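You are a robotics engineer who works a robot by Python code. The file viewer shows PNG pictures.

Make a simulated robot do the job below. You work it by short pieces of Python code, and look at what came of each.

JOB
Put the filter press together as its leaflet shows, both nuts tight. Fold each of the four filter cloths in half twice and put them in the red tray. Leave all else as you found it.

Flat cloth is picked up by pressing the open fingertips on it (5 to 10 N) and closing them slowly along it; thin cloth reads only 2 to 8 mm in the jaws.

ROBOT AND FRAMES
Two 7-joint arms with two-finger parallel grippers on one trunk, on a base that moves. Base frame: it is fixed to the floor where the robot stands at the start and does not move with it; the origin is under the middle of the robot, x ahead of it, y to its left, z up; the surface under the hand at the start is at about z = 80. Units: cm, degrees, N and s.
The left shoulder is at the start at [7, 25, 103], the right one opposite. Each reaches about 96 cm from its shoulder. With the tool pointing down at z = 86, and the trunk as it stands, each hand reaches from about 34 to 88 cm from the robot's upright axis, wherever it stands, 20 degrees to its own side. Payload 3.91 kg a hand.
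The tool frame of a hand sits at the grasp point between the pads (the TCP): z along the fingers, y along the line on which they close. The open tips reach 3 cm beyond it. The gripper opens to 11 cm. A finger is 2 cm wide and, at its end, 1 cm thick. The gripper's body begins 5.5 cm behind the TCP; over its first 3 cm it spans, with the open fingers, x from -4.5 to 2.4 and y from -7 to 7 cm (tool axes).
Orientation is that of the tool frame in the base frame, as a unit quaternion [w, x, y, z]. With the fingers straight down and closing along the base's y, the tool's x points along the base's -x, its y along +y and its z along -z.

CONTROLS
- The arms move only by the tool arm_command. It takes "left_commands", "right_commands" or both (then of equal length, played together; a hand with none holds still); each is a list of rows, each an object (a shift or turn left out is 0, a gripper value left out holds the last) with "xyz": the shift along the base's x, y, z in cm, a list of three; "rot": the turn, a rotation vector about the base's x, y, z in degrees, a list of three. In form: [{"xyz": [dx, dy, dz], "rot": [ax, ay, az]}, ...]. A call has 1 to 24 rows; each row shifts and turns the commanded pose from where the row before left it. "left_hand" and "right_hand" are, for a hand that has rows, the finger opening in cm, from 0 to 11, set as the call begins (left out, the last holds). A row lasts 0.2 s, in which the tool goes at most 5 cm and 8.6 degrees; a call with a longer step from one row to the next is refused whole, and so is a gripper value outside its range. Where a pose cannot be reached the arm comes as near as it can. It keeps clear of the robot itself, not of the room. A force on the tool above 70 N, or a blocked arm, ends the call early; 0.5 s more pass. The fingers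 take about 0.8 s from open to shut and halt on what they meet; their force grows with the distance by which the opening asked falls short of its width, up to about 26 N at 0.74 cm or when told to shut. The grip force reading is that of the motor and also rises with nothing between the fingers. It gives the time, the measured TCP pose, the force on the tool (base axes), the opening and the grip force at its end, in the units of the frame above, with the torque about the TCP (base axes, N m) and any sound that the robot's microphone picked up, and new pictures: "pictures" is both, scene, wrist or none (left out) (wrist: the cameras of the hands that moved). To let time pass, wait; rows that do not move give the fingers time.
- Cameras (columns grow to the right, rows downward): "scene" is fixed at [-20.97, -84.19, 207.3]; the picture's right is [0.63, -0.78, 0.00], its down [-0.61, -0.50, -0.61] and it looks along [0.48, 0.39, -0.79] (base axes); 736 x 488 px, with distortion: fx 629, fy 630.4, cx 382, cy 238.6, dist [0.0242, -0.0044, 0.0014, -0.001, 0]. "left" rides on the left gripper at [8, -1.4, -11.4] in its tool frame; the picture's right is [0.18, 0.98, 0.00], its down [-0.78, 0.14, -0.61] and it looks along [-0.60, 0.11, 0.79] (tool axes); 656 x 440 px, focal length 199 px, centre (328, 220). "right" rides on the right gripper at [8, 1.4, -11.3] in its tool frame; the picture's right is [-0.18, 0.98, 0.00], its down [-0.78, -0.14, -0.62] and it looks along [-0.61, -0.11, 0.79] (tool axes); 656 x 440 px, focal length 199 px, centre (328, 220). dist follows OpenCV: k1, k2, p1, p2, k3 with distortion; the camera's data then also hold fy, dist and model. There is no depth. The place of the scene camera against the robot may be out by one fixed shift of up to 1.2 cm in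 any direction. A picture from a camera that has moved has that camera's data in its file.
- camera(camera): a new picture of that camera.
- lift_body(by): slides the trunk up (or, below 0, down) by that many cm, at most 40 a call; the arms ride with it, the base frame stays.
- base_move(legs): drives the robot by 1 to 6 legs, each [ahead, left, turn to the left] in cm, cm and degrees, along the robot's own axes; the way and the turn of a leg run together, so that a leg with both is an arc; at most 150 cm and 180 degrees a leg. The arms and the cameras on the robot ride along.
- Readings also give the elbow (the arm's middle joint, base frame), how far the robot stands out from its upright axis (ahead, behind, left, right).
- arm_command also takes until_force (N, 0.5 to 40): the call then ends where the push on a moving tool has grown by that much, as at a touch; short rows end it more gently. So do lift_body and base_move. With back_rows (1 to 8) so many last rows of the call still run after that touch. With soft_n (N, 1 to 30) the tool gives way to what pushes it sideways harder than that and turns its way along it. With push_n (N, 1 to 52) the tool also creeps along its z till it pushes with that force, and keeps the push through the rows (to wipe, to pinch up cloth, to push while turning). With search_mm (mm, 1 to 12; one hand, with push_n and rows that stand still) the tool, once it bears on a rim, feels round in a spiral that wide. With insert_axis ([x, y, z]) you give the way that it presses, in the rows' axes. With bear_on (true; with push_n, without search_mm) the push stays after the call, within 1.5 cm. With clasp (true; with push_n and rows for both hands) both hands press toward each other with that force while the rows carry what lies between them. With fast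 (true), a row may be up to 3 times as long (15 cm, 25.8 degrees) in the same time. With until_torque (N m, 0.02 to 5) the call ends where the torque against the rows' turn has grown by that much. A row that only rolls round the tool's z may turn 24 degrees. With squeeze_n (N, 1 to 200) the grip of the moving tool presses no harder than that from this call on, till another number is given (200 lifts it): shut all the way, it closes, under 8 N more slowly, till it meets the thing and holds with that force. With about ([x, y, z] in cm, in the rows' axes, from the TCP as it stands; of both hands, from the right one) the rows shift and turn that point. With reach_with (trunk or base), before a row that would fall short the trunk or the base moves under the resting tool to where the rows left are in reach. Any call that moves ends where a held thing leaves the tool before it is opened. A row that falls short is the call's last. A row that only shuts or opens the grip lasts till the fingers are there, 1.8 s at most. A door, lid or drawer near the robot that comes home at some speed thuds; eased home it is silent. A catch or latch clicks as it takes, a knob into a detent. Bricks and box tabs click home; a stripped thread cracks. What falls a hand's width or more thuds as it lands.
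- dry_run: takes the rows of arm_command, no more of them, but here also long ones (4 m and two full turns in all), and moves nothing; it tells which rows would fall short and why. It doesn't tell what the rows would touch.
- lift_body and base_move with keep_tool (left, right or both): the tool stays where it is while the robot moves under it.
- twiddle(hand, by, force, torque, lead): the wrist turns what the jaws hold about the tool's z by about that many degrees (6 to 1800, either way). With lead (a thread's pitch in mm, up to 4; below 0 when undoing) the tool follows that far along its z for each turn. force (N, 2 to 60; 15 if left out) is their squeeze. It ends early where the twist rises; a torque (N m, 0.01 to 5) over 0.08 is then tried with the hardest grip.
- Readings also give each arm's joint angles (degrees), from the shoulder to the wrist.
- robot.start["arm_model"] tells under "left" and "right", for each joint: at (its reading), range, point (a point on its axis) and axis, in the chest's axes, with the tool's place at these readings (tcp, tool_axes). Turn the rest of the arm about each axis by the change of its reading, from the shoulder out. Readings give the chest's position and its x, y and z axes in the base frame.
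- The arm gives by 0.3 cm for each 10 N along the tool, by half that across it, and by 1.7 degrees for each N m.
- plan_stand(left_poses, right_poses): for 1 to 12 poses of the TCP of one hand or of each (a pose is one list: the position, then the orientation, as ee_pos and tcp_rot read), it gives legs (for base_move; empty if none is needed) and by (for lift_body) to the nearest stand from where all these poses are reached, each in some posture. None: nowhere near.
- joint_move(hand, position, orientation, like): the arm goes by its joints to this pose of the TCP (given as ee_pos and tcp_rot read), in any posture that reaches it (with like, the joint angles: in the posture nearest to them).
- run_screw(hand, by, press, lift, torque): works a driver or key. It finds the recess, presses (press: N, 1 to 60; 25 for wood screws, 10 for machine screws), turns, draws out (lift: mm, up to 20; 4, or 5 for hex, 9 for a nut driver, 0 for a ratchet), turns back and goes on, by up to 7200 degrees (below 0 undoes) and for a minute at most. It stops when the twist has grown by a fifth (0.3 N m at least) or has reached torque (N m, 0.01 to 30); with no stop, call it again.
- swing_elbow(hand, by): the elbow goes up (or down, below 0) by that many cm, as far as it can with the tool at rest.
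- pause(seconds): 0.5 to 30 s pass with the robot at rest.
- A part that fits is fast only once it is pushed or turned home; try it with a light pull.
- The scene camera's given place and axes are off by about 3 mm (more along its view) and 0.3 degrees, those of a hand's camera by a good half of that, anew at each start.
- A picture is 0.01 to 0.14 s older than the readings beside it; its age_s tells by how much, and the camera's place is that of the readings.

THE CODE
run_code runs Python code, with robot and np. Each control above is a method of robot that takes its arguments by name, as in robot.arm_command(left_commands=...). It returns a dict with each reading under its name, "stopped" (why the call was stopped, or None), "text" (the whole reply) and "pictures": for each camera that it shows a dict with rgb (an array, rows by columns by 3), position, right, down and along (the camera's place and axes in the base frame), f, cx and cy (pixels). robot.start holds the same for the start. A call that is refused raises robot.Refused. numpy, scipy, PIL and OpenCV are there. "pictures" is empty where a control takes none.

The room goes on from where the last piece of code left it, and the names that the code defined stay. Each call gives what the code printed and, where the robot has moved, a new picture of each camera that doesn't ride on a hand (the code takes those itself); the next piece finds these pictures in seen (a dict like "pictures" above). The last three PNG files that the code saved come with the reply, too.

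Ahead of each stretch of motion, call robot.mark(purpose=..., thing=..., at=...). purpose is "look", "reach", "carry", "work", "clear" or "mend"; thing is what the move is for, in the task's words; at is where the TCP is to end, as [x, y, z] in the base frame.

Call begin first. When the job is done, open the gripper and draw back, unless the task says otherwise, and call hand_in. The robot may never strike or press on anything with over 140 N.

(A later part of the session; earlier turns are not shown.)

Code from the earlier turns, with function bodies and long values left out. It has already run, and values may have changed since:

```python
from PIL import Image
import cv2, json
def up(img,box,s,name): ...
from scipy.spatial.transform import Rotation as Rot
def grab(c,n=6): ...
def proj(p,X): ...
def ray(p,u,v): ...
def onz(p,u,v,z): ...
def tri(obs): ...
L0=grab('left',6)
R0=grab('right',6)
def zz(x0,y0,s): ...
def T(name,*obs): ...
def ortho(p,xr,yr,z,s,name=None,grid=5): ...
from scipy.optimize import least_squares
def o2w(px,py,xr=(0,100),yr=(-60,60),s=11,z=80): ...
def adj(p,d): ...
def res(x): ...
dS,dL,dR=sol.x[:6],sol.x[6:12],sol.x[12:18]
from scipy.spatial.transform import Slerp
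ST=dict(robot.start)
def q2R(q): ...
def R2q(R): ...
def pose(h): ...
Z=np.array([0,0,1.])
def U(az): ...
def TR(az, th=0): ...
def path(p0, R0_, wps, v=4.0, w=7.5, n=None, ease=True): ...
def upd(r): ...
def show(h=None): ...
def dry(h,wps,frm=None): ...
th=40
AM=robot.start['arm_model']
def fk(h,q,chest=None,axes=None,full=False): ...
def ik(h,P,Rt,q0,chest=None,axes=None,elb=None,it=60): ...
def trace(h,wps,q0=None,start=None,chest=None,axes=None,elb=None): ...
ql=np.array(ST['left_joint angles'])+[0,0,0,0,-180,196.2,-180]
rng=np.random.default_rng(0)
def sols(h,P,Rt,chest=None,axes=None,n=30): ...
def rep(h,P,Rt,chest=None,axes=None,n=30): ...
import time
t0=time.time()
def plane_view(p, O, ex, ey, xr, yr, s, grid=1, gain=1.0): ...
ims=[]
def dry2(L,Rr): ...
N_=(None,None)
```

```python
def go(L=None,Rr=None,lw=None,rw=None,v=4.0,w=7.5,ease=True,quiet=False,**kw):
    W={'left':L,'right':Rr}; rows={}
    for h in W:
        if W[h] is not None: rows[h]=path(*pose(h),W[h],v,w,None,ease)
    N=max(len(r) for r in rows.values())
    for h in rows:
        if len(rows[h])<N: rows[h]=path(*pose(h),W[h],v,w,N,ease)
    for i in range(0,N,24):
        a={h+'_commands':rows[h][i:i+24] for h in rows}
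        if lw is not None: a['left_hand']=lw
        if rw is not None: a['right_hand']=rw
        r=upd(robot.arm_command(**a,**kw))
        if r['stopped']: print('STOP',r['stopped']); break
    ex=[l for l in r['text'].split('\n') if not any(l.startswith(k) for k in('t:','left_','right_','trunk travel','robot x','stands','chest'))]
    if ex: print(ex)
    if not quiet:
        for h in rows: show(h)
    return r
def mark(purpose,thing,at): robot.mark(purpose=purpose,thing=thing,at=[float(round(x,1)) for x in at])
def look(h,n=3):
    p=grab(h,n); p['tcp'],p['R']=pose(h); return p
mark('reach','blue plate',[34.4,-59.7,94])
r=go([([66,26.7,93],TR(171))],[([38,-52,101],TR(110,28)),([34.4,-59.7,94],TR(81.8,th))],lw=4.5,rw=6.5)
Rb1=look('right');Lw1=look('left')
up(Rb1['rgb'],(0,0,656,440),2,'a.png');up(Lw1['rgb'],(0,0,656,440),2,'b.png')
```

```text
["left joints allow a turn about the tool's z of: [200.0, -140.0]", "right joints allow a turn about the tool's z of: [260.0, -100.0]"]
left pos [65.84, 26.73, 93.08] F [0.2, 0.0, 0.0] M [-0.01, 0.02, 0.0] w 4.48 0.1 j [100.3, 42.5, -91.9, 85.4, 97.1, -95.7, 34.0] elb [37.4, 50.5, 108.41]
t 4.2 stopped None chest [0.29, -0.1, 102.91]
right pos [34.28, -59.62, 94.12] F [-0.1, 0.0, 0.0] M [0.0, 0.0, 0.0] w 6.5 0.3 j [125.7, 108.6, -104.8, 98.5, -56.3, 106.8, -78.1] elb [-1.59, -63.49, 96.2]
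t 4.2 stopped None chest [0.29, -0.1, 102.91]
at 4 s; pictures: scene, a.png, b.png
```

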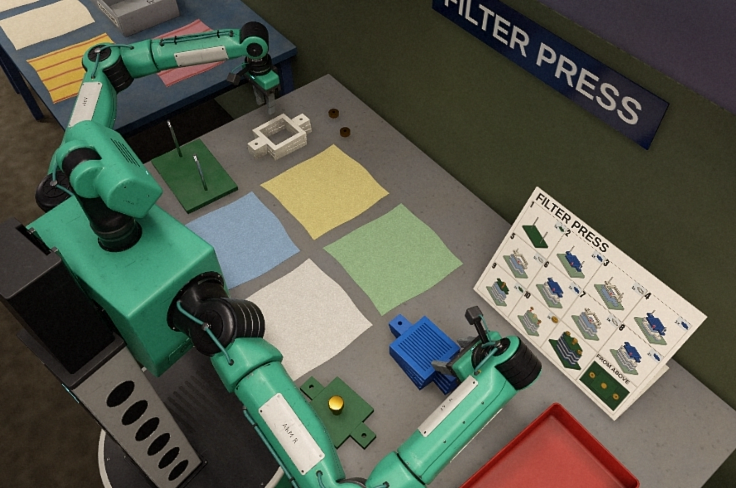

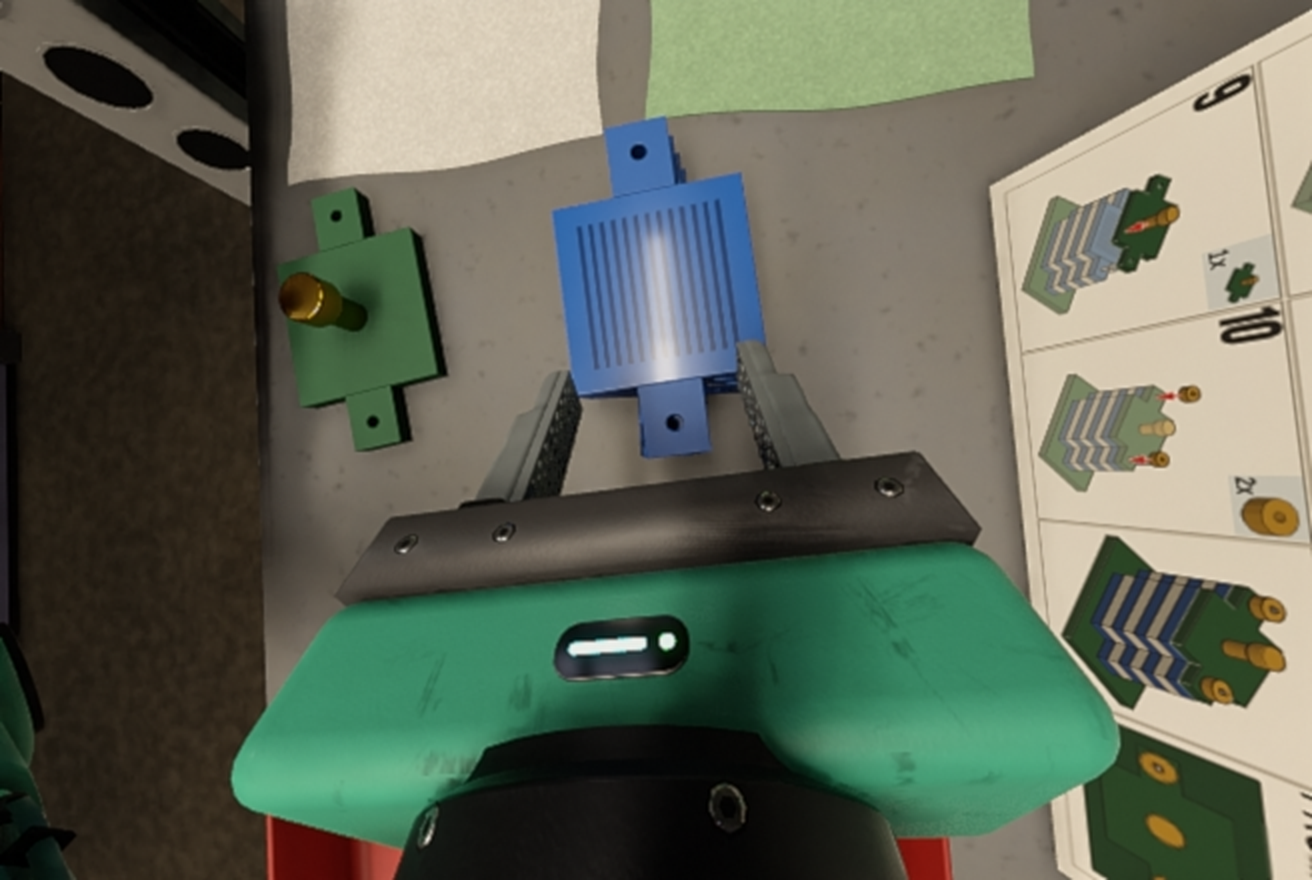

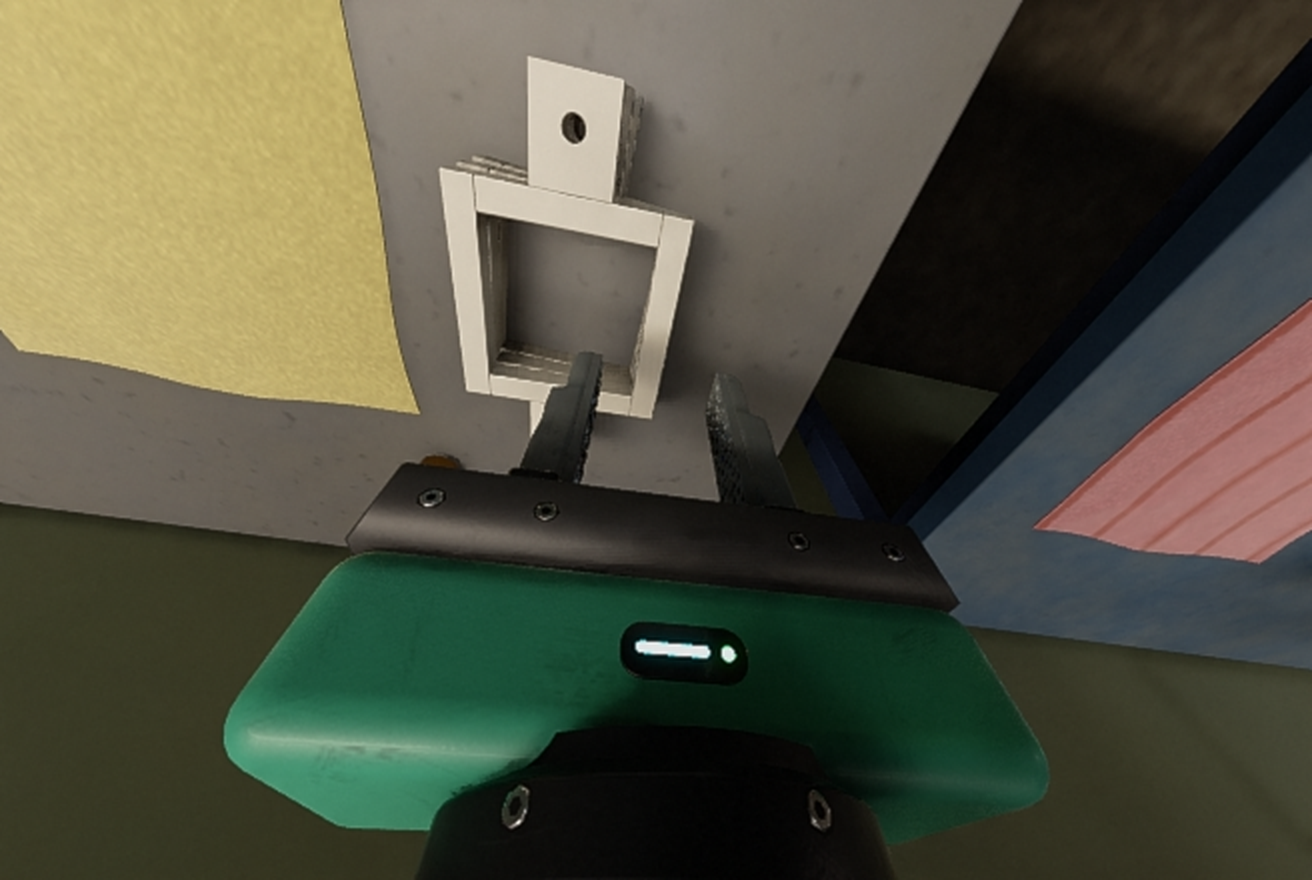

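```python
from scipy.ndimage import map_coordinates, gaussian_filter
DIM=dict(S=15.5,B=10.85,LW=3.6,L=19.0,HR=0.5,IN=8.15)
def plate_pts(D,kind):
    b=D['B']/2;w=D['LW']/2;l=D['L']/2;s=D['S']/2; P=[];N=[];G=[]
    def seg(a,c,n,tag,k=14):
        for t in np.linspace(0.12,0.88,k): P.append([a[0]+(c[0]-a[0])*t,a[1]+(c[1]-a[1])*t,0]);N.append([n[0],n[1],0]);G.append(tag)
    for sy in(-1,1):
        seg((-b,sy*b),(b,sy*b),(0,sy),'side%+d'%sy,24)
        for sx in(-1,1):
            seg((sx*b,sy*w),(sx*b,sy*b),(sx,0),'sh%+d%+d'%(sx,sy),8)
            seg((sx*b,sy*w),(sx*l,sy*w),(0,sy),'lug%+d%+d'%(sx,sy),10)
    for sx in(-1,1):
        seg((sx*l,-w),(sx*l,w),(sx,0),'end%+d'%sx,8)
        for a in np.linspace(0,2*np.pi,20,endpoint=False):
            P.append([sx*s+D['HR']*np.cos(a),D['HR']*np.sin(a),0]);N.append([-np.cos(a),-np.sin(a),0]);G.append('hole%+d'%sx)
    if kind=='frame':
        i=D['IN']/2
        for sg in(-1,1):
            seg((-i,sg*i),(i,sg*i),(0,-sg),'iny%+d'%sg,16); seg((sg*i,-i),(sg*i,i),(-sg,0),'inx%+d'%sg,16)
    return np.array(P),np.array(N),np.array(G)
def PR(x): return Rot.from_euler('ZYX',[x[3],x[4],x[5]],degrees=True).as_matrix()
def fit_plate(p,x0,kind='plate',skip=(),free=(0,1,2,3),fd=(),D=None,rad=(4,2.5,1.5,1.5),name=None,mask=None,verbose=True):
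    D=dict(D or DIM); x=np.array(x0,float); img=gaussian_filter(p['rgb'].astype(float),(0.5,0.5,0)); H,W=img.shape[:2]
    for r_ in rad:
        P,N,G=plate_pts(D,kind); Rm=PR(x); uv=proj(p,P@Rm.T+x[:3])
        Tn=np.cross(N,Z); t=proj(p,(P+0.01*Tn)@Rm.T+x[:3])-uv; n=np.c_[t[:,1],-t[:,0]]; n/=np.linalg.norm(n,axis=1)[:,None]
        ss=np.arange(-r_-1,r_+1.01,0.1); Q=uv[:,None,:]+ss[None,:,None]*n[:,None,:]-0.5
        prof=np.stack([map_coordinates(img[...,c],[Q[...,1],Q[...,0]],order=3,mode='nearest') for c in range(3)],-1)
        g=np.linalg.norm(prof[:,10:]-prof[:,:-10],axis=2); sm=ss[5:-5]; k=g.argmax(1); gm=g.max(1)
        ok=(gm>10)&(k>2)&(k<len(sm)-3)&(uv[:,0]>3)&(uv[:,0]<W-3)&(uv[:,1]>2)&(uv[:,1]<H-3)&np.array([not any(a.startswith(b) for b in skip) for a in G])
        if mask is not None: ok&=mask(P,uv)
        e=uv+sm[k][:,None]*n
        def rs(v):
            xx=x.copy();xx[list(free)]=v[:len(free)];DD=dict(D)
            for i,kk in enumerate(fd): DD[kk]=v[len(free)+i]
            PP=plate_pts(DD,kind)[0] if fd else P
            return ((proj(p,PP@PR(xx).T+xx[:3])-e)*n).sum(1)[ok]
        s=least_squares(rs,np.r_[x[list(free)],[D[kk] for kk in fd]],loss='cauchy',f_scale=0.25)
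        x[list(free)]=s.x[:len(free)]
        for i,kk in enumerate(fd): D[kk]=float(s.x[len(free)+i])
    if verbose: print('pose',np.round(x,2),{k:round(D[k],3) for k in fd},'n',ok.sum(),'med',round(float(np.median(np.abs(s.fun))),2))
    if name:
        P=plate_pts(D,kind)[0]; uv=proj(p,P@PR(x).T+x[:3]); a=np.clip(uv.min(0)-15,0,[W,H]).astype(int); b=np.clip(uv.max(0)+15,0,[W,H]).astype(int); k=min(1100/(b[1]-a[1]),1300/(b[0]-a[0]),8); k=int(k)
        im=cv2.resize(p['rgb'][a[1]:b[1],a[0]:b[0]],None,fx=k,fy=k,interpolation=cv2.INTER_CUBIC)
        for q,o in zip(uv,ok): cv2.circle(im,tuple(int(round(c)) for c in (q-a)*k-0.5),1,(255,0,0) if o else (0,255,255),-1)
        Image.fromarray(im).save(name)
    return x,D
xb,Db=fit_plate(Rb1,[35.6,-51.2,85.85,81.8,0,0],fd=('B','LW','L','HR'),name='a.png')
xb0,_=fit_plate(R0,[35.6,-51.2,85.85,81.8,0,0],D=Db)
S2=adj(grab('scene',6),dS)
xs,_=fit_plate(S2,[35.6,-51.2,85.85,81.8,0,0],D=Db,skip=('hole-1','end-1','lug-1'),rad=(1.5,1,1))
xs,_=fit_plate(S2,[14.3,-44.7,81.4,86.5,0,0],D=Db,rad=(1.5,1,1))
xw,Dw=fit_plate(Lw1,[65.1,22.1,84.25,171,0,0],'frame',D=Db,fd=('IN','HR'),skip=('hole-1','end-1','lug-1'),name='b.png')
xs,_=fit_plate(S2,[65.1,22.1,84.25,171,0,0],'frame',D=Dw,rad=(1.5,1,1))
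```

```text
pose [ 35.73 -51.46  86.16  81.58   0.     0.  ] {'B': 10.871, 'LW': 3.552, 'L': 19.038, 'HR': 0.449} n 166 med 0.11
pose [ 35.15 -51.22  86.11  81.28   0.     0.  ] {} n 145 med 0.19
pose [ 35.39 -51.45  86.3   81.49   0.     0.  ] {} n 128 med 0.1
pose [ 14.2  -44.79  81.71  86.35   0.     0.  ] {} n 107 med 0.1
pose [ 65.39  22.03  84.56 170.76   0.     0.  ] {'IN': 8.146, 'HR': 0.479} n 188 med 0.11
pose [ 64.61  21.39  84.98 170.26   0.     0.  ] {} n 240 med 0.1
at 4 s; pictures: a.png, b.png
```

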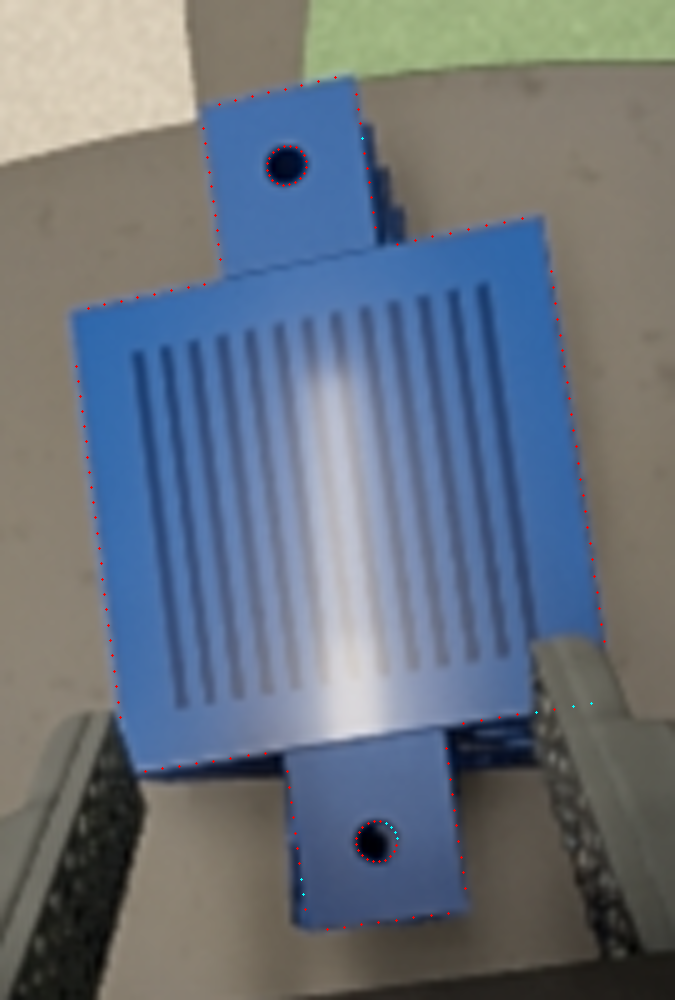

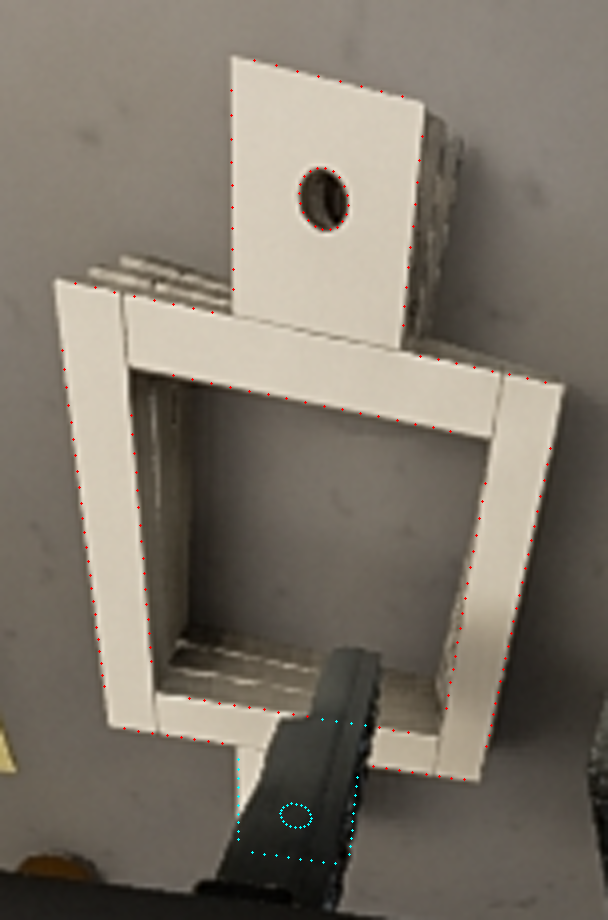

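```python
DIM.update(B=10.87,LW=3.55,L=19.04,HR=0.47,IN=8.15)
mark('reach','blue plate',pose('right')[0])
r=upd(robot.lift_body(by=12,keep_tool='both')); show()
Rb2=look('right');Lw2=look('left')
xb,_=fit_plate(Rb2,xb)
xw,_=fit_plate(Lw2,xw,'frame',skip=('hole-1','end-1','lug-1'))
fit_plate(Rb2,xb,free=range(6));fit_plate(Lw2,xw,'frame',skip=('hole-1','end-1','lug-1'),free=range(6))
```

```text
left pos [65.83, 26.76, 92.99] F [0.0, 0.1, 0.1] M [-0.02, 0.02, 0.0] w 4.48 0.0 j [91.5, 43.1, -96.1, 87.0, 91.3, -85.0, 34.7] elb [37.61, 50.9, 115.41]
right pos [34.27, -59.59, 94.04] F [0.1, 0.2, 0.1] M [-0.03, 0.03, 0.01] w 6.5 0.1 j [122.9, 112.0, -118.8, 98.5, -61.2, 94.5, -89.7] elb [-3.71, -62.69, 106.8]
t 6.7 stopped None chest [0.31, -0.12, 114.78]
pose [ 35.85 -51.5   86.19  81.5    0.     0.  ] {} n 166 med 0.11
pose [ 65.5   22.05  84.59 170.73   0.     0.  ] {} n 187 med 0.1
pose [ 35.85 -51.5   86.15  81.48  -0.33   0.01] {} n 166 med 0.11
pose [ 65.5   22.05  84.6  170.73   0.06  -0.22] {} n 187 med 0.11
at 7 s; pictures: scene
```

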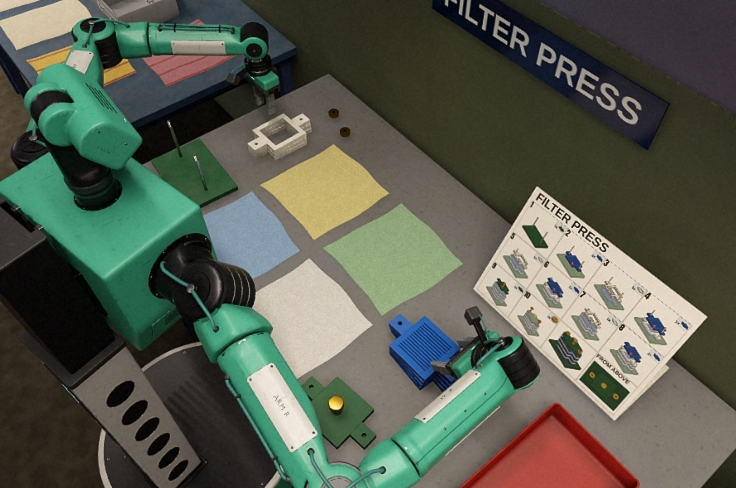

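```python
def blue_grasp(x): 
    u=U(x[3]); return x[:3]-u*(DIM['S']/2+0.8)+Z*1.65, TR(x[3],th)
g,Rg=blue_grasp(xb); mark('reach','blue plate',g)
r=go(Rr=[(g,Rg)],v=2.5)
Rb3=look('right'); xb3,_=fit_plate(Rb3,xb,name='a.png',skip=('lug-1',)); 
def inhand(p,x): 
    Rp=PR(x); return p['R'].T@(x[:3]-p['tcp']), p['R'].T@Rp
print(blue_grasp(xb3)[0]-pose('right')[0])
```

```text
["right joints allow a turn about the tool's z of: [270.0, -80.0]"]
right pos [34.58, -59.94, 87.91] F [0.0, 0.0, -0.1] M [0.01, 0.02, 0.0] w 6.5 0.0 j [122.5, 111.1, -128.0, 95.6, -61.9, 86.8, -96.1] elb [-3.2, -62.9, 106.91]
t 7.8 stopped None chest [0.32, -0.13, 114.87]
pose [ 36.02 -51.56  86.09  81.18   0.     0.  ] {} n 145 med 0.19
[ 0.126 -0.069 -0.173]
at 8 s; pictures: scene, a.png
```

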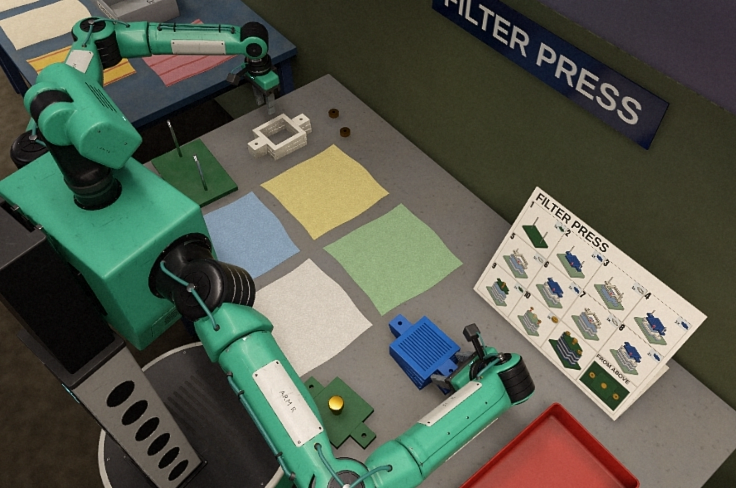

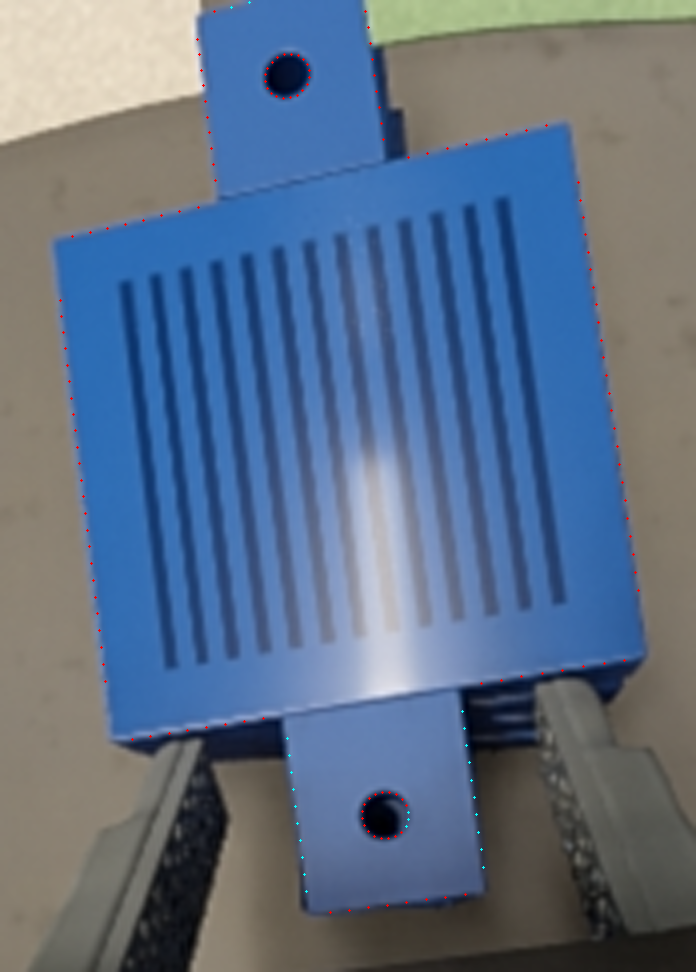

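```python
def cmd(**kw):
    r=upd(robot.arm_command(**kw))
    ex=[l for l in r['text'].split('\n') if not any(l.startswith(k) for k in('t:','left_','right_','trunk travel','robot x','stands','chest','left joints allow','right joints allow','at '))]
    if ex: print(ex)
    return r
r=cmd(right_commands=[{'xyz':[0.1,-0.05,-0.2]},{},{},{}],right_hand=0); show('right')
Rb4=look('right'); xb4,_=fit_plate(Rb4,xb3,skip=('lug-1',),free=range(6))
p,R=pose('right'); mark('carry','blue plate',p+2*Z)
r=go(Rr=[(p+2*Z,None)],v=1.5)
Rb5=look('right'); xb5,_=fit_plate(Rb5,xb4+[0,0,2,0,0,0],skip=('lug-1',),free=range(6),name='a.png',rad=(8,5,3,2,1.5))
```

```text
right pos [34.7, -60.0, 87.74] F [0.3, -0.4, 1.2] M [-0.02, -0.02, 0.02] w 3.58 26.3 j [122.4, 110.9, -128.3, 95.3, -61.8, 86.5, -96.2] elb [-3.11, -62.89, 106.99]
t 8.7 stopped None chest [0.32, -0.11, 114.87]
pose [ 36.01 -51.57  86.1   81.61  -0.42   0.33] {} n 143 med 0.11
["right joints allow a turn about the tool's z of: [270.0, -80.0]"]
right pos [34.65, -59.98, 89.69] F [-0.2, 0.1, -1.6] M [-0.19, 0.03, -0.02] w 3.58 25.9 j [121.6, 111.0, -124.8, 96.4, -61.7, 88.6, -94.2] elb [-3.29, -62.89, 107.2]
t 9.7 stopped None chest [0.34, -0.14, 114.87]
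pose [ 35.96 -51.55  88.03  81.5   -0.15   0.19] {} n 145 med 0.1
at 10 s; pictures: scene, a.png
```

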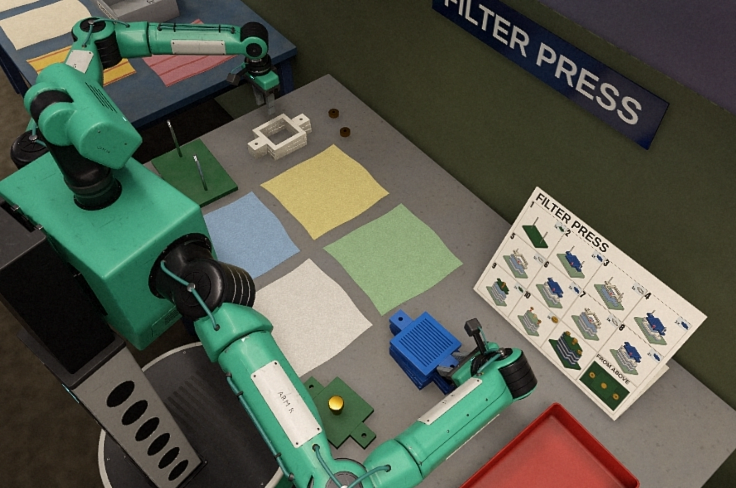

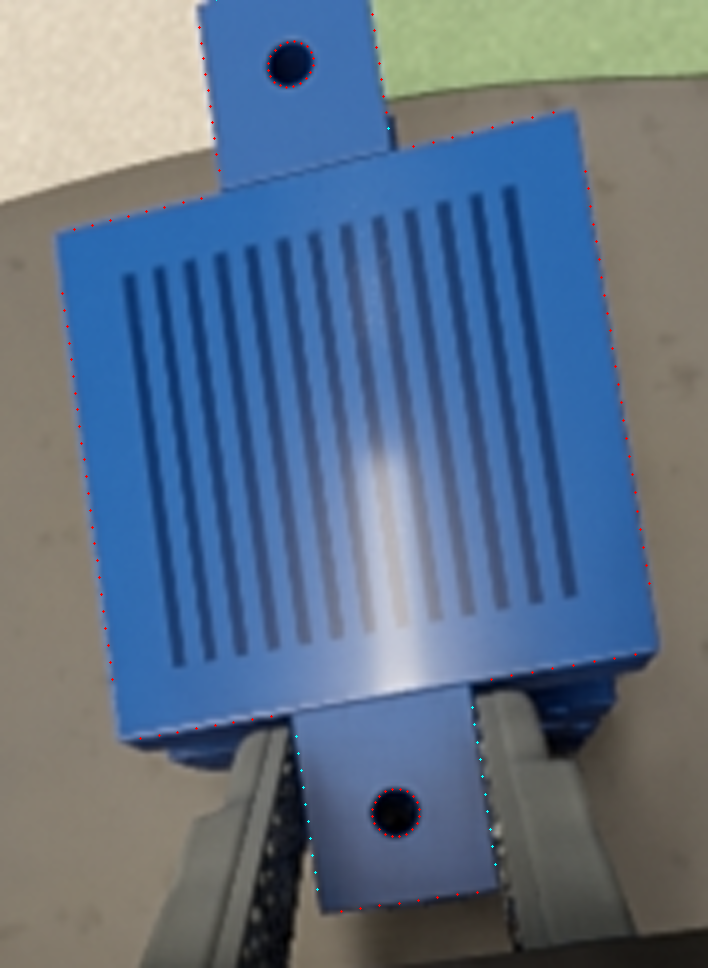

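```python
def go(L=None,Rr=None,lw=None,rw=None,v=4.0,w=7.5,ease=True,quiet=False,check=False,**kw):
    W={'left':L,'right':Rr}; rows={}
    for h in W:
        if W[h] is not None: rows[h]=path(*pose(h),W[h],v,w,None,ease)
    N=max(len(r) for r in rows.values())
    for h in rows:
        if len(rows[h])<N: rows[h]=path(*pose(h),W[h],v,w,N,ease)
    for i in range(0,N,24):
        a={h+'_commands':rows[h][i:i+24] for h in rows}
        if check:
            t=robot.dry_run(**a)['text']
            if 'every row is in reach' not in t: raise Exception('dry: '+t)
        if lw is not None: a['left_hand']=lw
        if rw is not None: a['right_hand']=rw
        r=cmd(**a,**kw)
        if r['stopped']: print('STOP',r['stopped']); break
    if not quiet:
        for h in rows: show(h)
    return r
rodA=np.array([38.1,22.95,95.1]);rodB=np.array([42.05,37.9,95.1]); azp=75.2
tgt=rodA-0.8*U(azp)+8.3*U(azp-90); tgt[2]=100.2
mark('carry','blue plate',tgt)
r=go(Rr=[([38,-48,97],None),([45,-15,100.2],TR(78,th)),(tgt,TR(azp,th))],v=4.2,check=True)
Rp1=look('right',5); up(Rp1['rgb'],(0,0,656,440),2,'a.png')
```

```text
right pos [46.0, 20.1, 100.18] F [-0.2, 0.0, -1.6] M [-0.18, 0.05, -0.02] w 3.58 26.0 j [112.9, 3.7, -111.4, 108.2, -100.6, 30.1, 40.8] elb [44.22, -25.68, 129.89]
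t 15.1 stopped None chest [0.5, 0.18, 114.92]
at 15 s; pictures: scene, a.png
```

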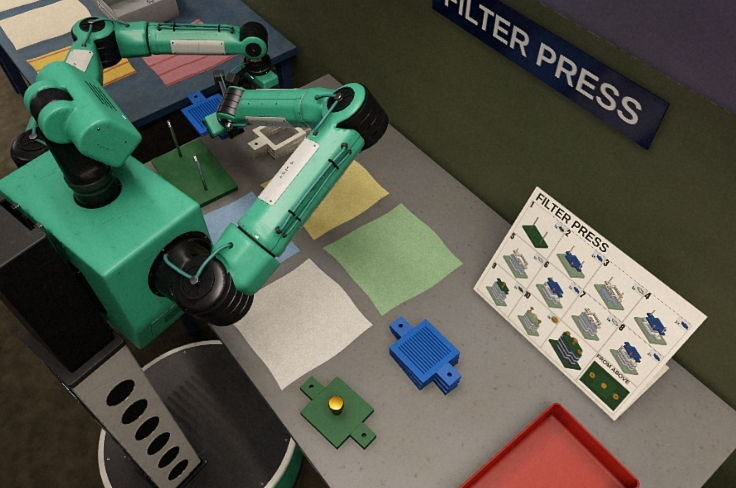

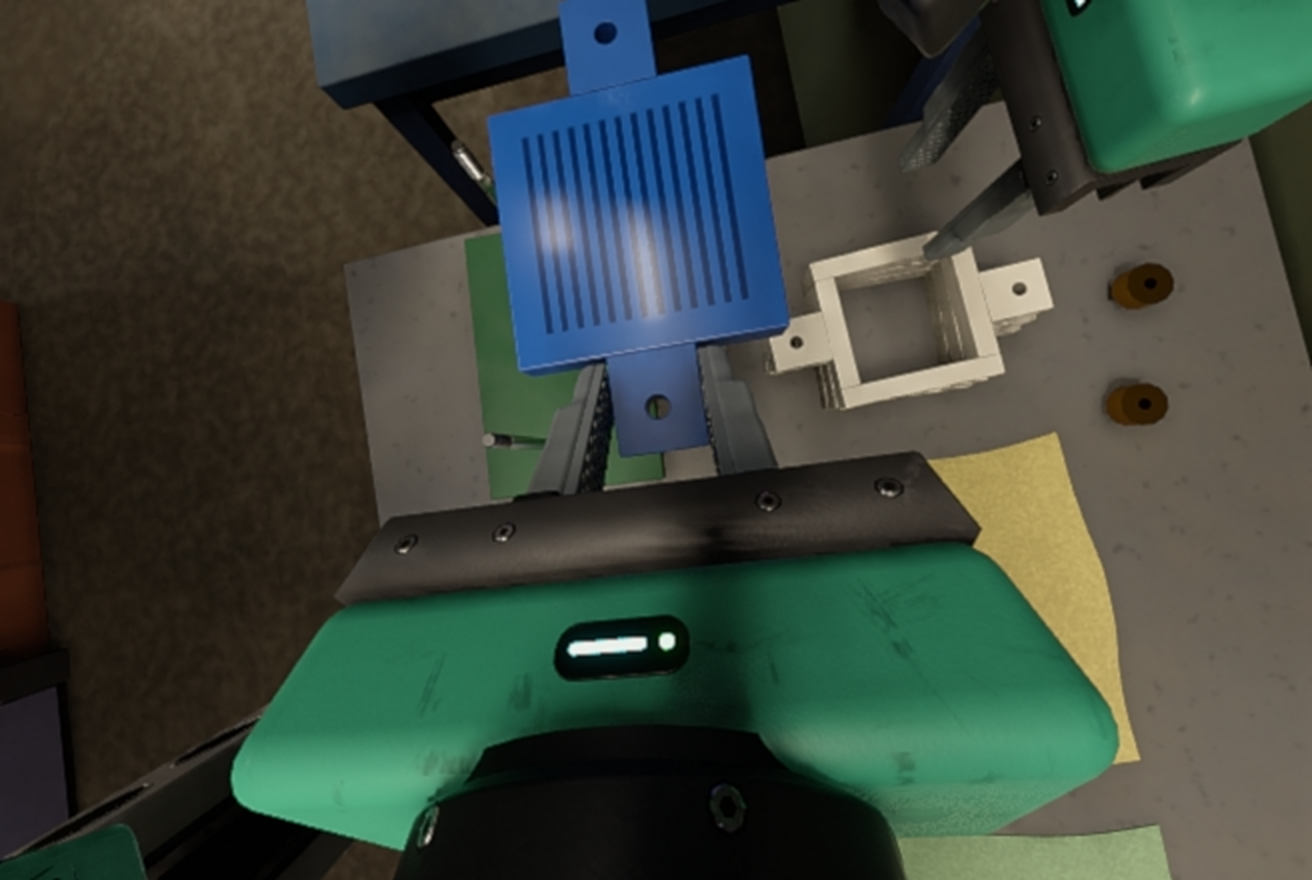

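```python
def pred(p,ih):
    c=p['tcp']+p['R']@ih[0]; e=Rot.from_matrix(p['R']@ih[1]).as_euler('ZYX',degrees=True); return np.r_[c,e]
ih=inhand(Rb5,xb5); print(pred(Rp1,ih))
xp,_=fit_plate(Rp1,pred(Rp1,ih),skip=('lug-1',),free=range(6))
def zoom(p,c,half=20,s=16,gain=1.5,marks=()):
    x0,y0=int(round(c[0]))-half,int(round(c[1]))-half
    M=np.array([[s,0,-(x0-0.5)*s-0.5],[0,s,-(y0-0.5)*s-0.5]],float)
    im=cv2.warpAffine(p['rgb'],M,(2*half*s,2*half*s),flags=cv2.INTER_CUBIC); im=(255*(im/255.)**(1/gain)).astype(np.uint8)
    for m in marks:
        for q in np.atleast_2d(m): cv2.circle(im,(int(round((q[0]-x0)*s)),int(round((q[1]-y0)*s))),1,(255,0,0),-1)
    cv2.putText(im,'%d,%d x%d'%(x0,y0,s),(2,14),0,0.5,(0,255,255),1)
    return im
def circ(c,r,n=24): a=np.linspace(0,2*np.pi,n,endpoint=False); return np.array(c)+r*np.c_[np.cos(a),np.sin(a),0*a]
Image.fromarray(np.hstack([zoom(Rp1,(252,220),marks=[proj(Rp1,rodA)]),zoom(Rp1,(236,82),marks=[proj(Rp1,rodB)])])).save('a.png')
Image.fromarray(np.hstack([zoom(L0,(457,145),marks=[proj(L0,rodA)]),zoom(L0,(542,194),marks=[proj(L0,rodB)])])).save('b.png')
```

```text
[48.2   28.347 98.57  75.391 -0.464  0.098]
pose [48.18 28.3  98.67 75.29  0.04  0.33] {} n 145 med 0.12
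at 15 s; pictures: a.png, b.png
```

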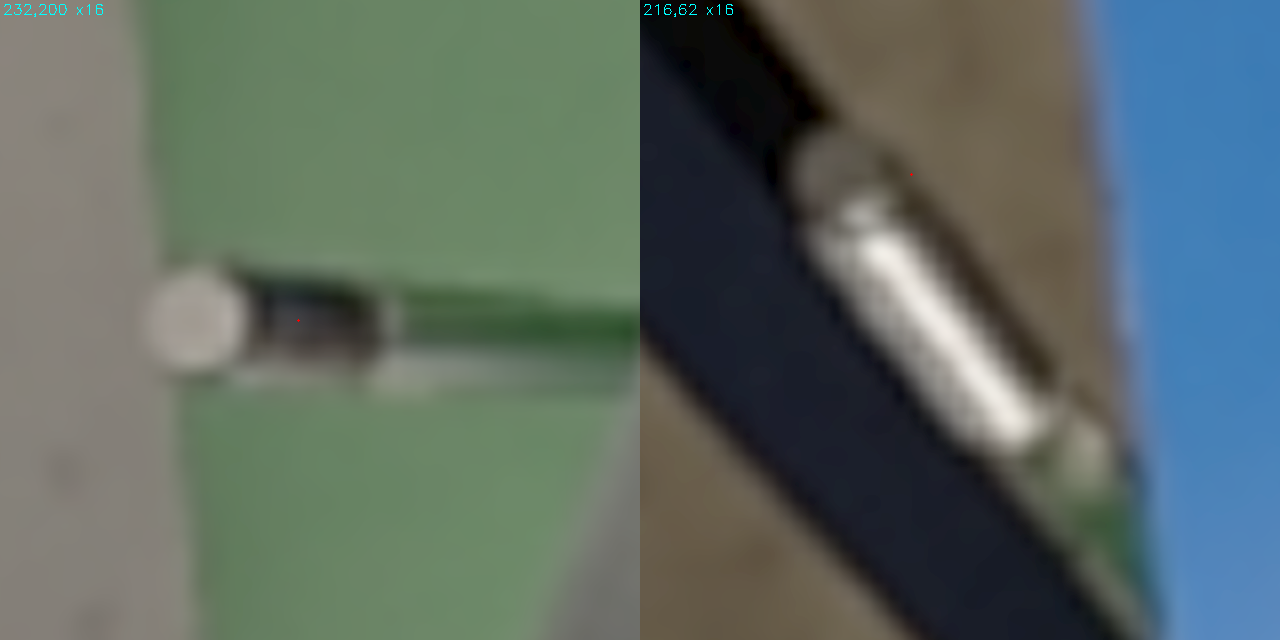

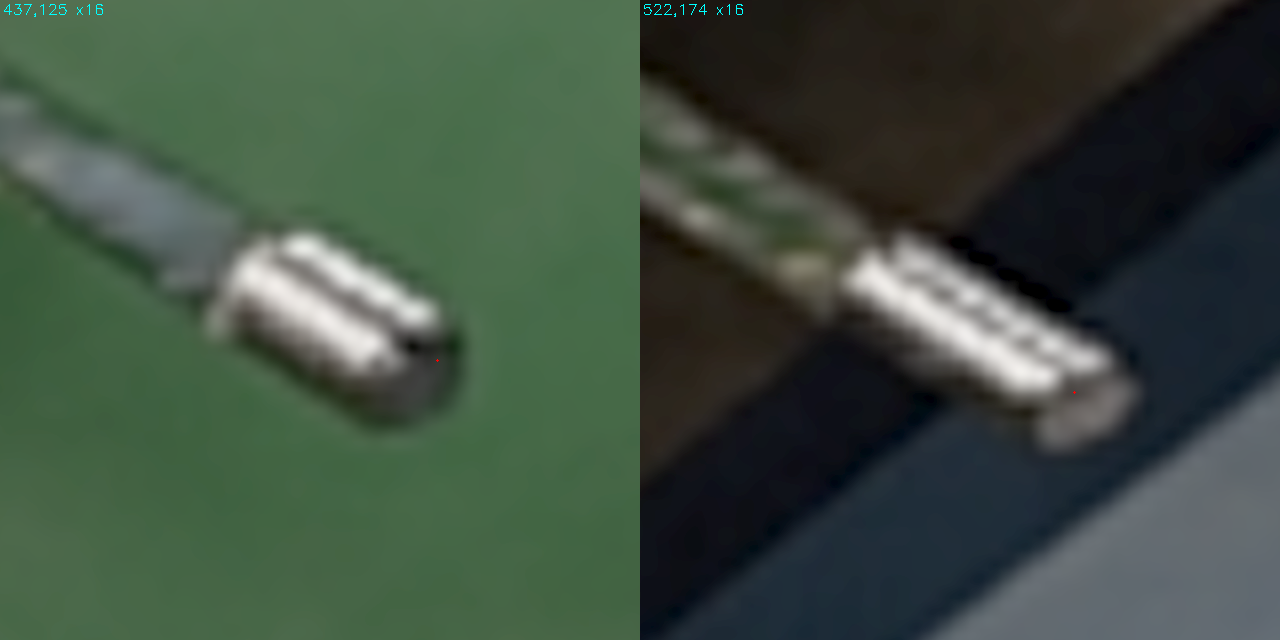

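```python
def rods_from(p,a,b):
    from scipy.optimize import brentq
    z=brentq(lambda z:np.linalg.norm(onz(p,*a,z)-onz(p,*b,z))-DIM['S'],88,100)
    A,B=onz(p,*a,z),onz(p,*b,z); az=np.degrees(np.arctan2(*(B-A)[[1,0]])); print(A,B,az); return A,B,az
RA,RB,Raz=rods_from(Rp1,(244.25,219.9),(228.4,72.75))
LA,LB,Laz=rods_from(L0,(437+412/16,125+383/16),(522+(1088-640)/16,174+412/16))
def rodmarks(p,A): return [proj(p,circ(A,0.32)),proj(p,circ(A-2.4*Z,0.38)),proj(p,circ(A-8*Z,0.38)),proj(p,circ(A-12.8*Z,0.38))]
Image.fromarray(np.hstack([zoom(Rp1,(258,220),marks=rodmarks(Rp1,RA)),zoom(Rp1,(236,82),marks=rodmarks(Rp1,RB))])).save('a.png')
Image.fromarray(np.hstack([zoom(L0,(442,135),30,11,marks=rodmarks(L0,LA)),zoom(L0,(520,180),40,8,marks=rodmarks(L0,LB))[:,:][np.r_[0:640,[639]*20]]])).save('b.png')
```

```text
[37.474 23.228 95.081] [41.602 38.168 95.081] 74.55189656994106
[38.19  22.568 95.525] [42.031 37.585 95.525] 75.65291725564633
at 15 s; pictures: a.png, b.png
```

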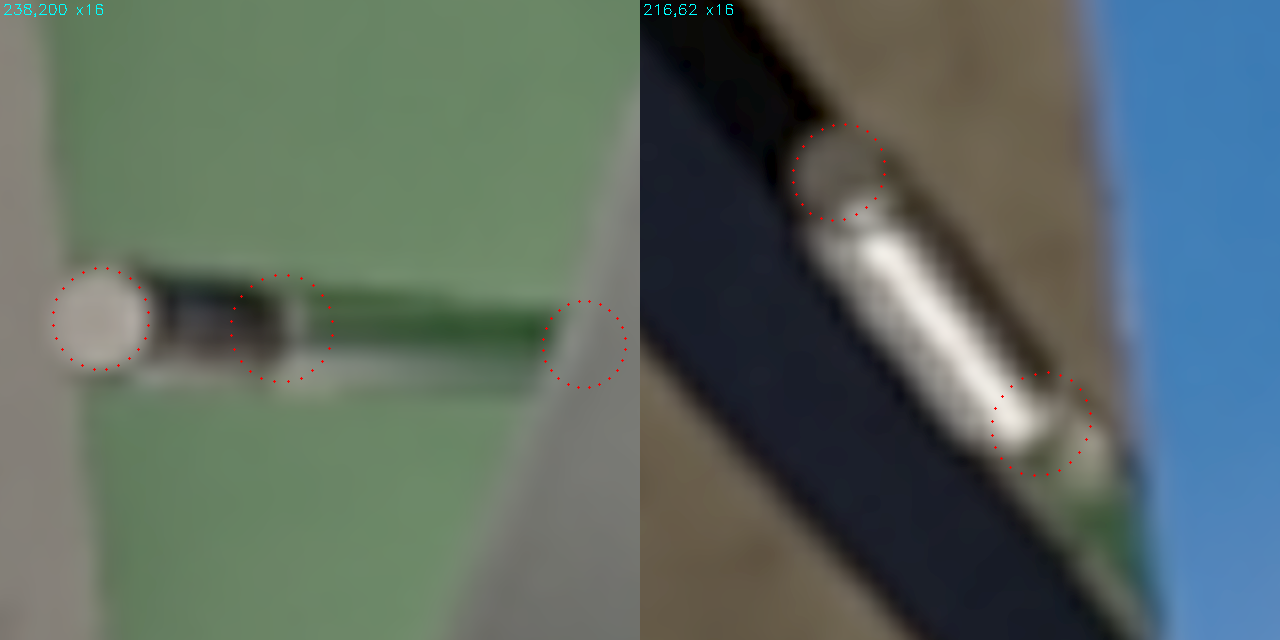

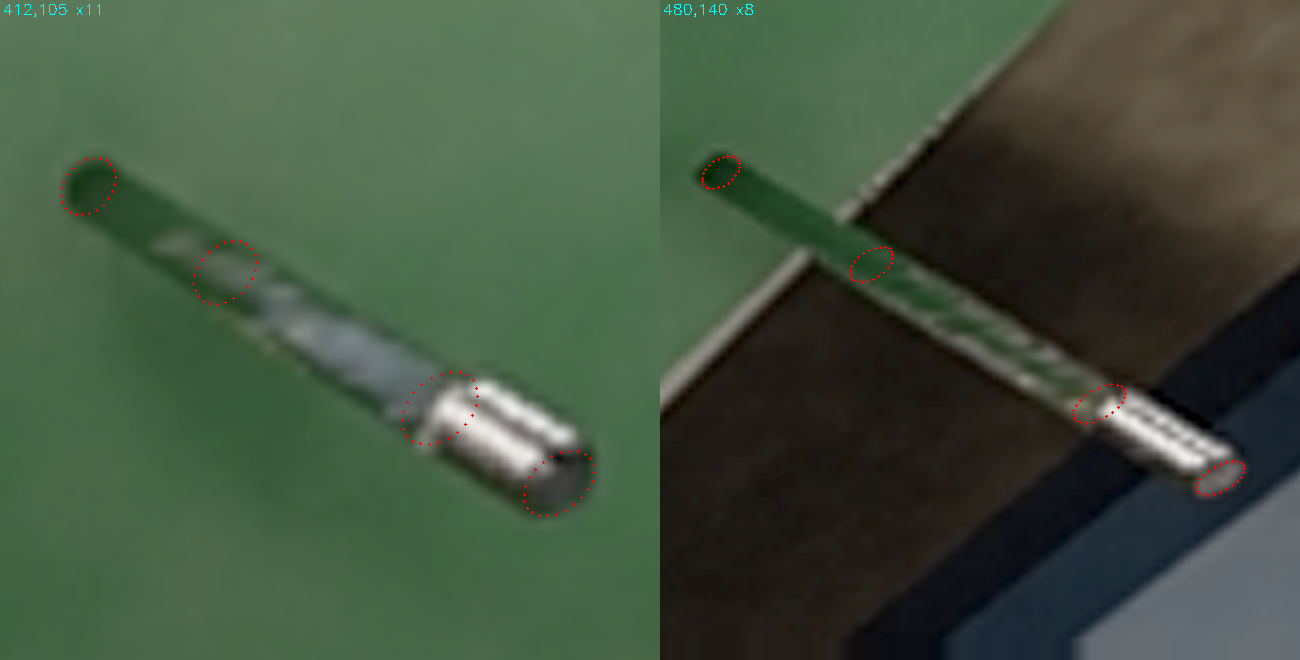

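```python
def tcp_for(ih,c,az,pit=0,rol=0):
    Rp=PR([0,0,0,az,pit,rol]); R=Rp@ih[1].T; return np.array(c)-R@ih[0],R
ih=inhand(Rp1,xp); C=(RA+RB)/2
t,Rt=tcp_for(ih,[C[0],C[1],97.0],Raz); mark('carry','blue plate',t)
p,R=pose('right')
r=go(Rr=[(t+0.7*Z+(p-t)*[0.25,0.25,0],None),(t,Rt)],v=2.5)
Rp2=look('right',5); xp2,_=fit_plate(Rp2,pred(Rp2,ih),skip=('lug-1',),free=range(6))
def holes(x): Rm=PR(x); return x[:3]-Rm[:,0]*DIM['S']/2, x[:3]+Rm[:,0]*DIM['S']/2
hA,hB=holes(xp2); print(hA-RA,hB-RB)
S3=adj(grab('scene',6),dS)
Image.fromarray(np.hstack([zoom(Rp2,proj(Rp2,hA),12,26,marks=[proj(Rp2,circ(RA,0.32))]),zoom(S3,proj(S3,C),39,8)])).save('a.png')
up(Rp2['rgb'],(0,0,656,440),2,'b.png')
```

```text
right pos [37.2, 22.53, 98.55] F [0.0, 0.1, -1.5] M [-0.19, 0.08, 0.01] w 3.58 26.0 j [110.8, -2.5, -107.7, 115.9, -118.5, 38.5, 64.3] elb [44.52, -21.4, 128.51]
t 16.5 stopped None chest [0.47, 0.21, 114.93]
pose [39.55 30.72 97.05 74.64 -0.39  0.39] {} n 146 med 0.19
[0.021 0.017 1.915] [-0.003  0.023  2.02 ]
at 17 s; pictures: scene, a.png, b.png
```

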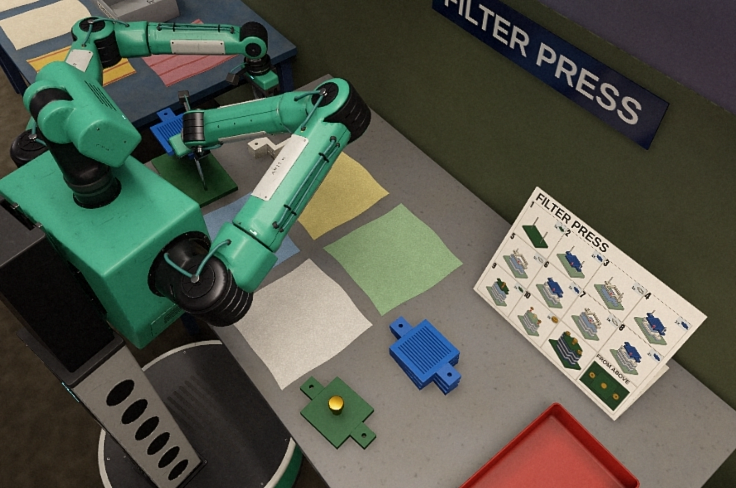

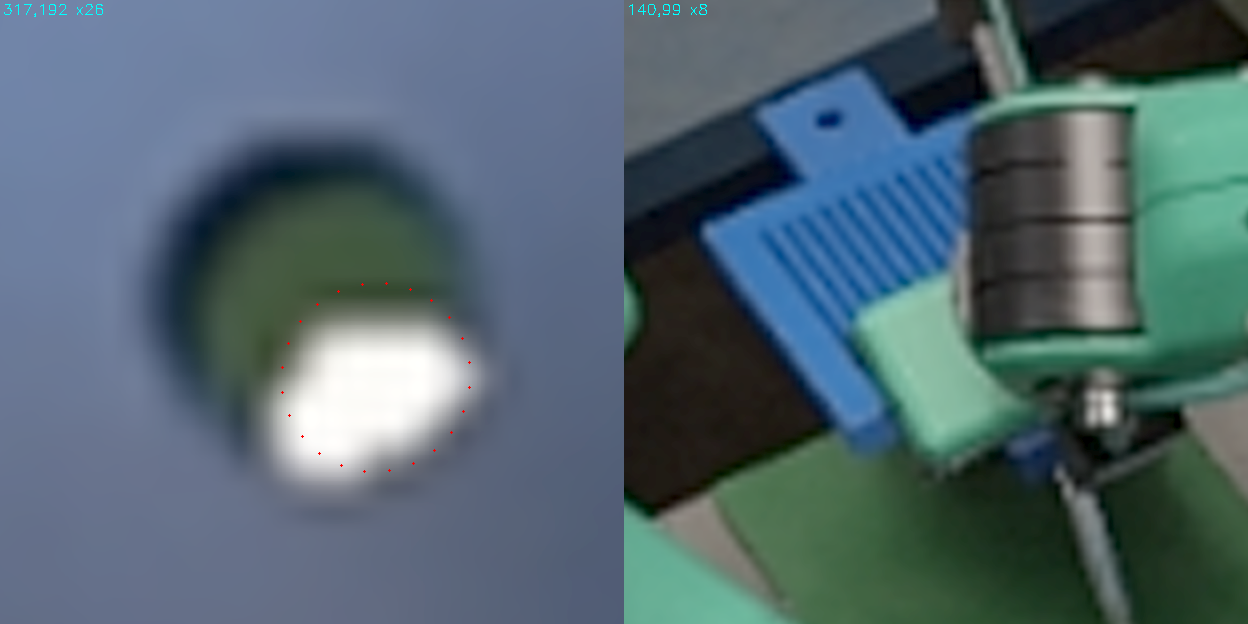

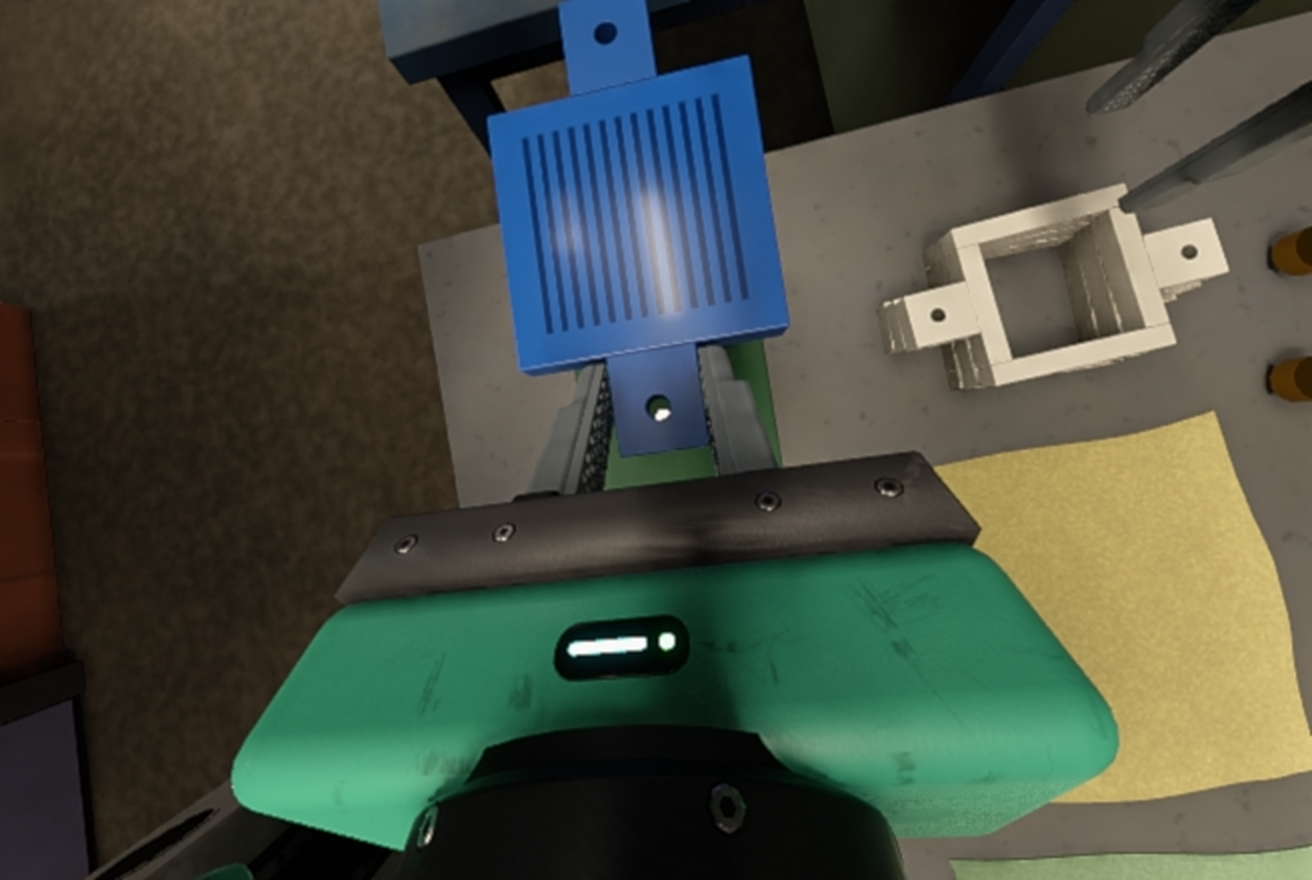

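```python
p,R=pose('right'); mark('carry','blue plate',[p[0],p[1],85.4])
rows=[{'xyz':[-0.015,-0.045,-0.2]}]+[{'xyz':[0,0,-0.25]}]*9
r=cmd(right_commands=rows,until_force=2.5); show('right')
Rp3=look('right',3); xp3,_=fit_plate(Rp3,pred(Rp3,ih),skip=('lug-1','hole'),free=range(6),rad=(8,4,2,1.5))
up(Rp3['rgb'],(200,0,460,250),4,'b.png')
```

```text
["stopped in row 4 (right hand): the force on the tool changed by as much as was asked; the commanded pose now lies on the row's line, as far along as the tool got"]
right pos [37.21, 22.44, 98.01] F [-0.2, -0.3, -1.6] M [-0.17, 0.07, 0.01] w 3.58 26.7 j [109.9, -2.4, -108.0, 116.0, -119.5, 38.7, 64.5] elb [44.69, -21.41, 127.92]
t 17.9 stopped stopped in row 4 (right hand): the force on the tool changed by as much as was asked; the commanded pose now lies on the row's line, as far along as the tool got chest [0.47, 0.2, 114.93]
pose [39.52 30.64 96.48 74.71 -0.64  0.5 ] {} n 106 med 0.11
at 18 s; pictures: scene, b.png
```

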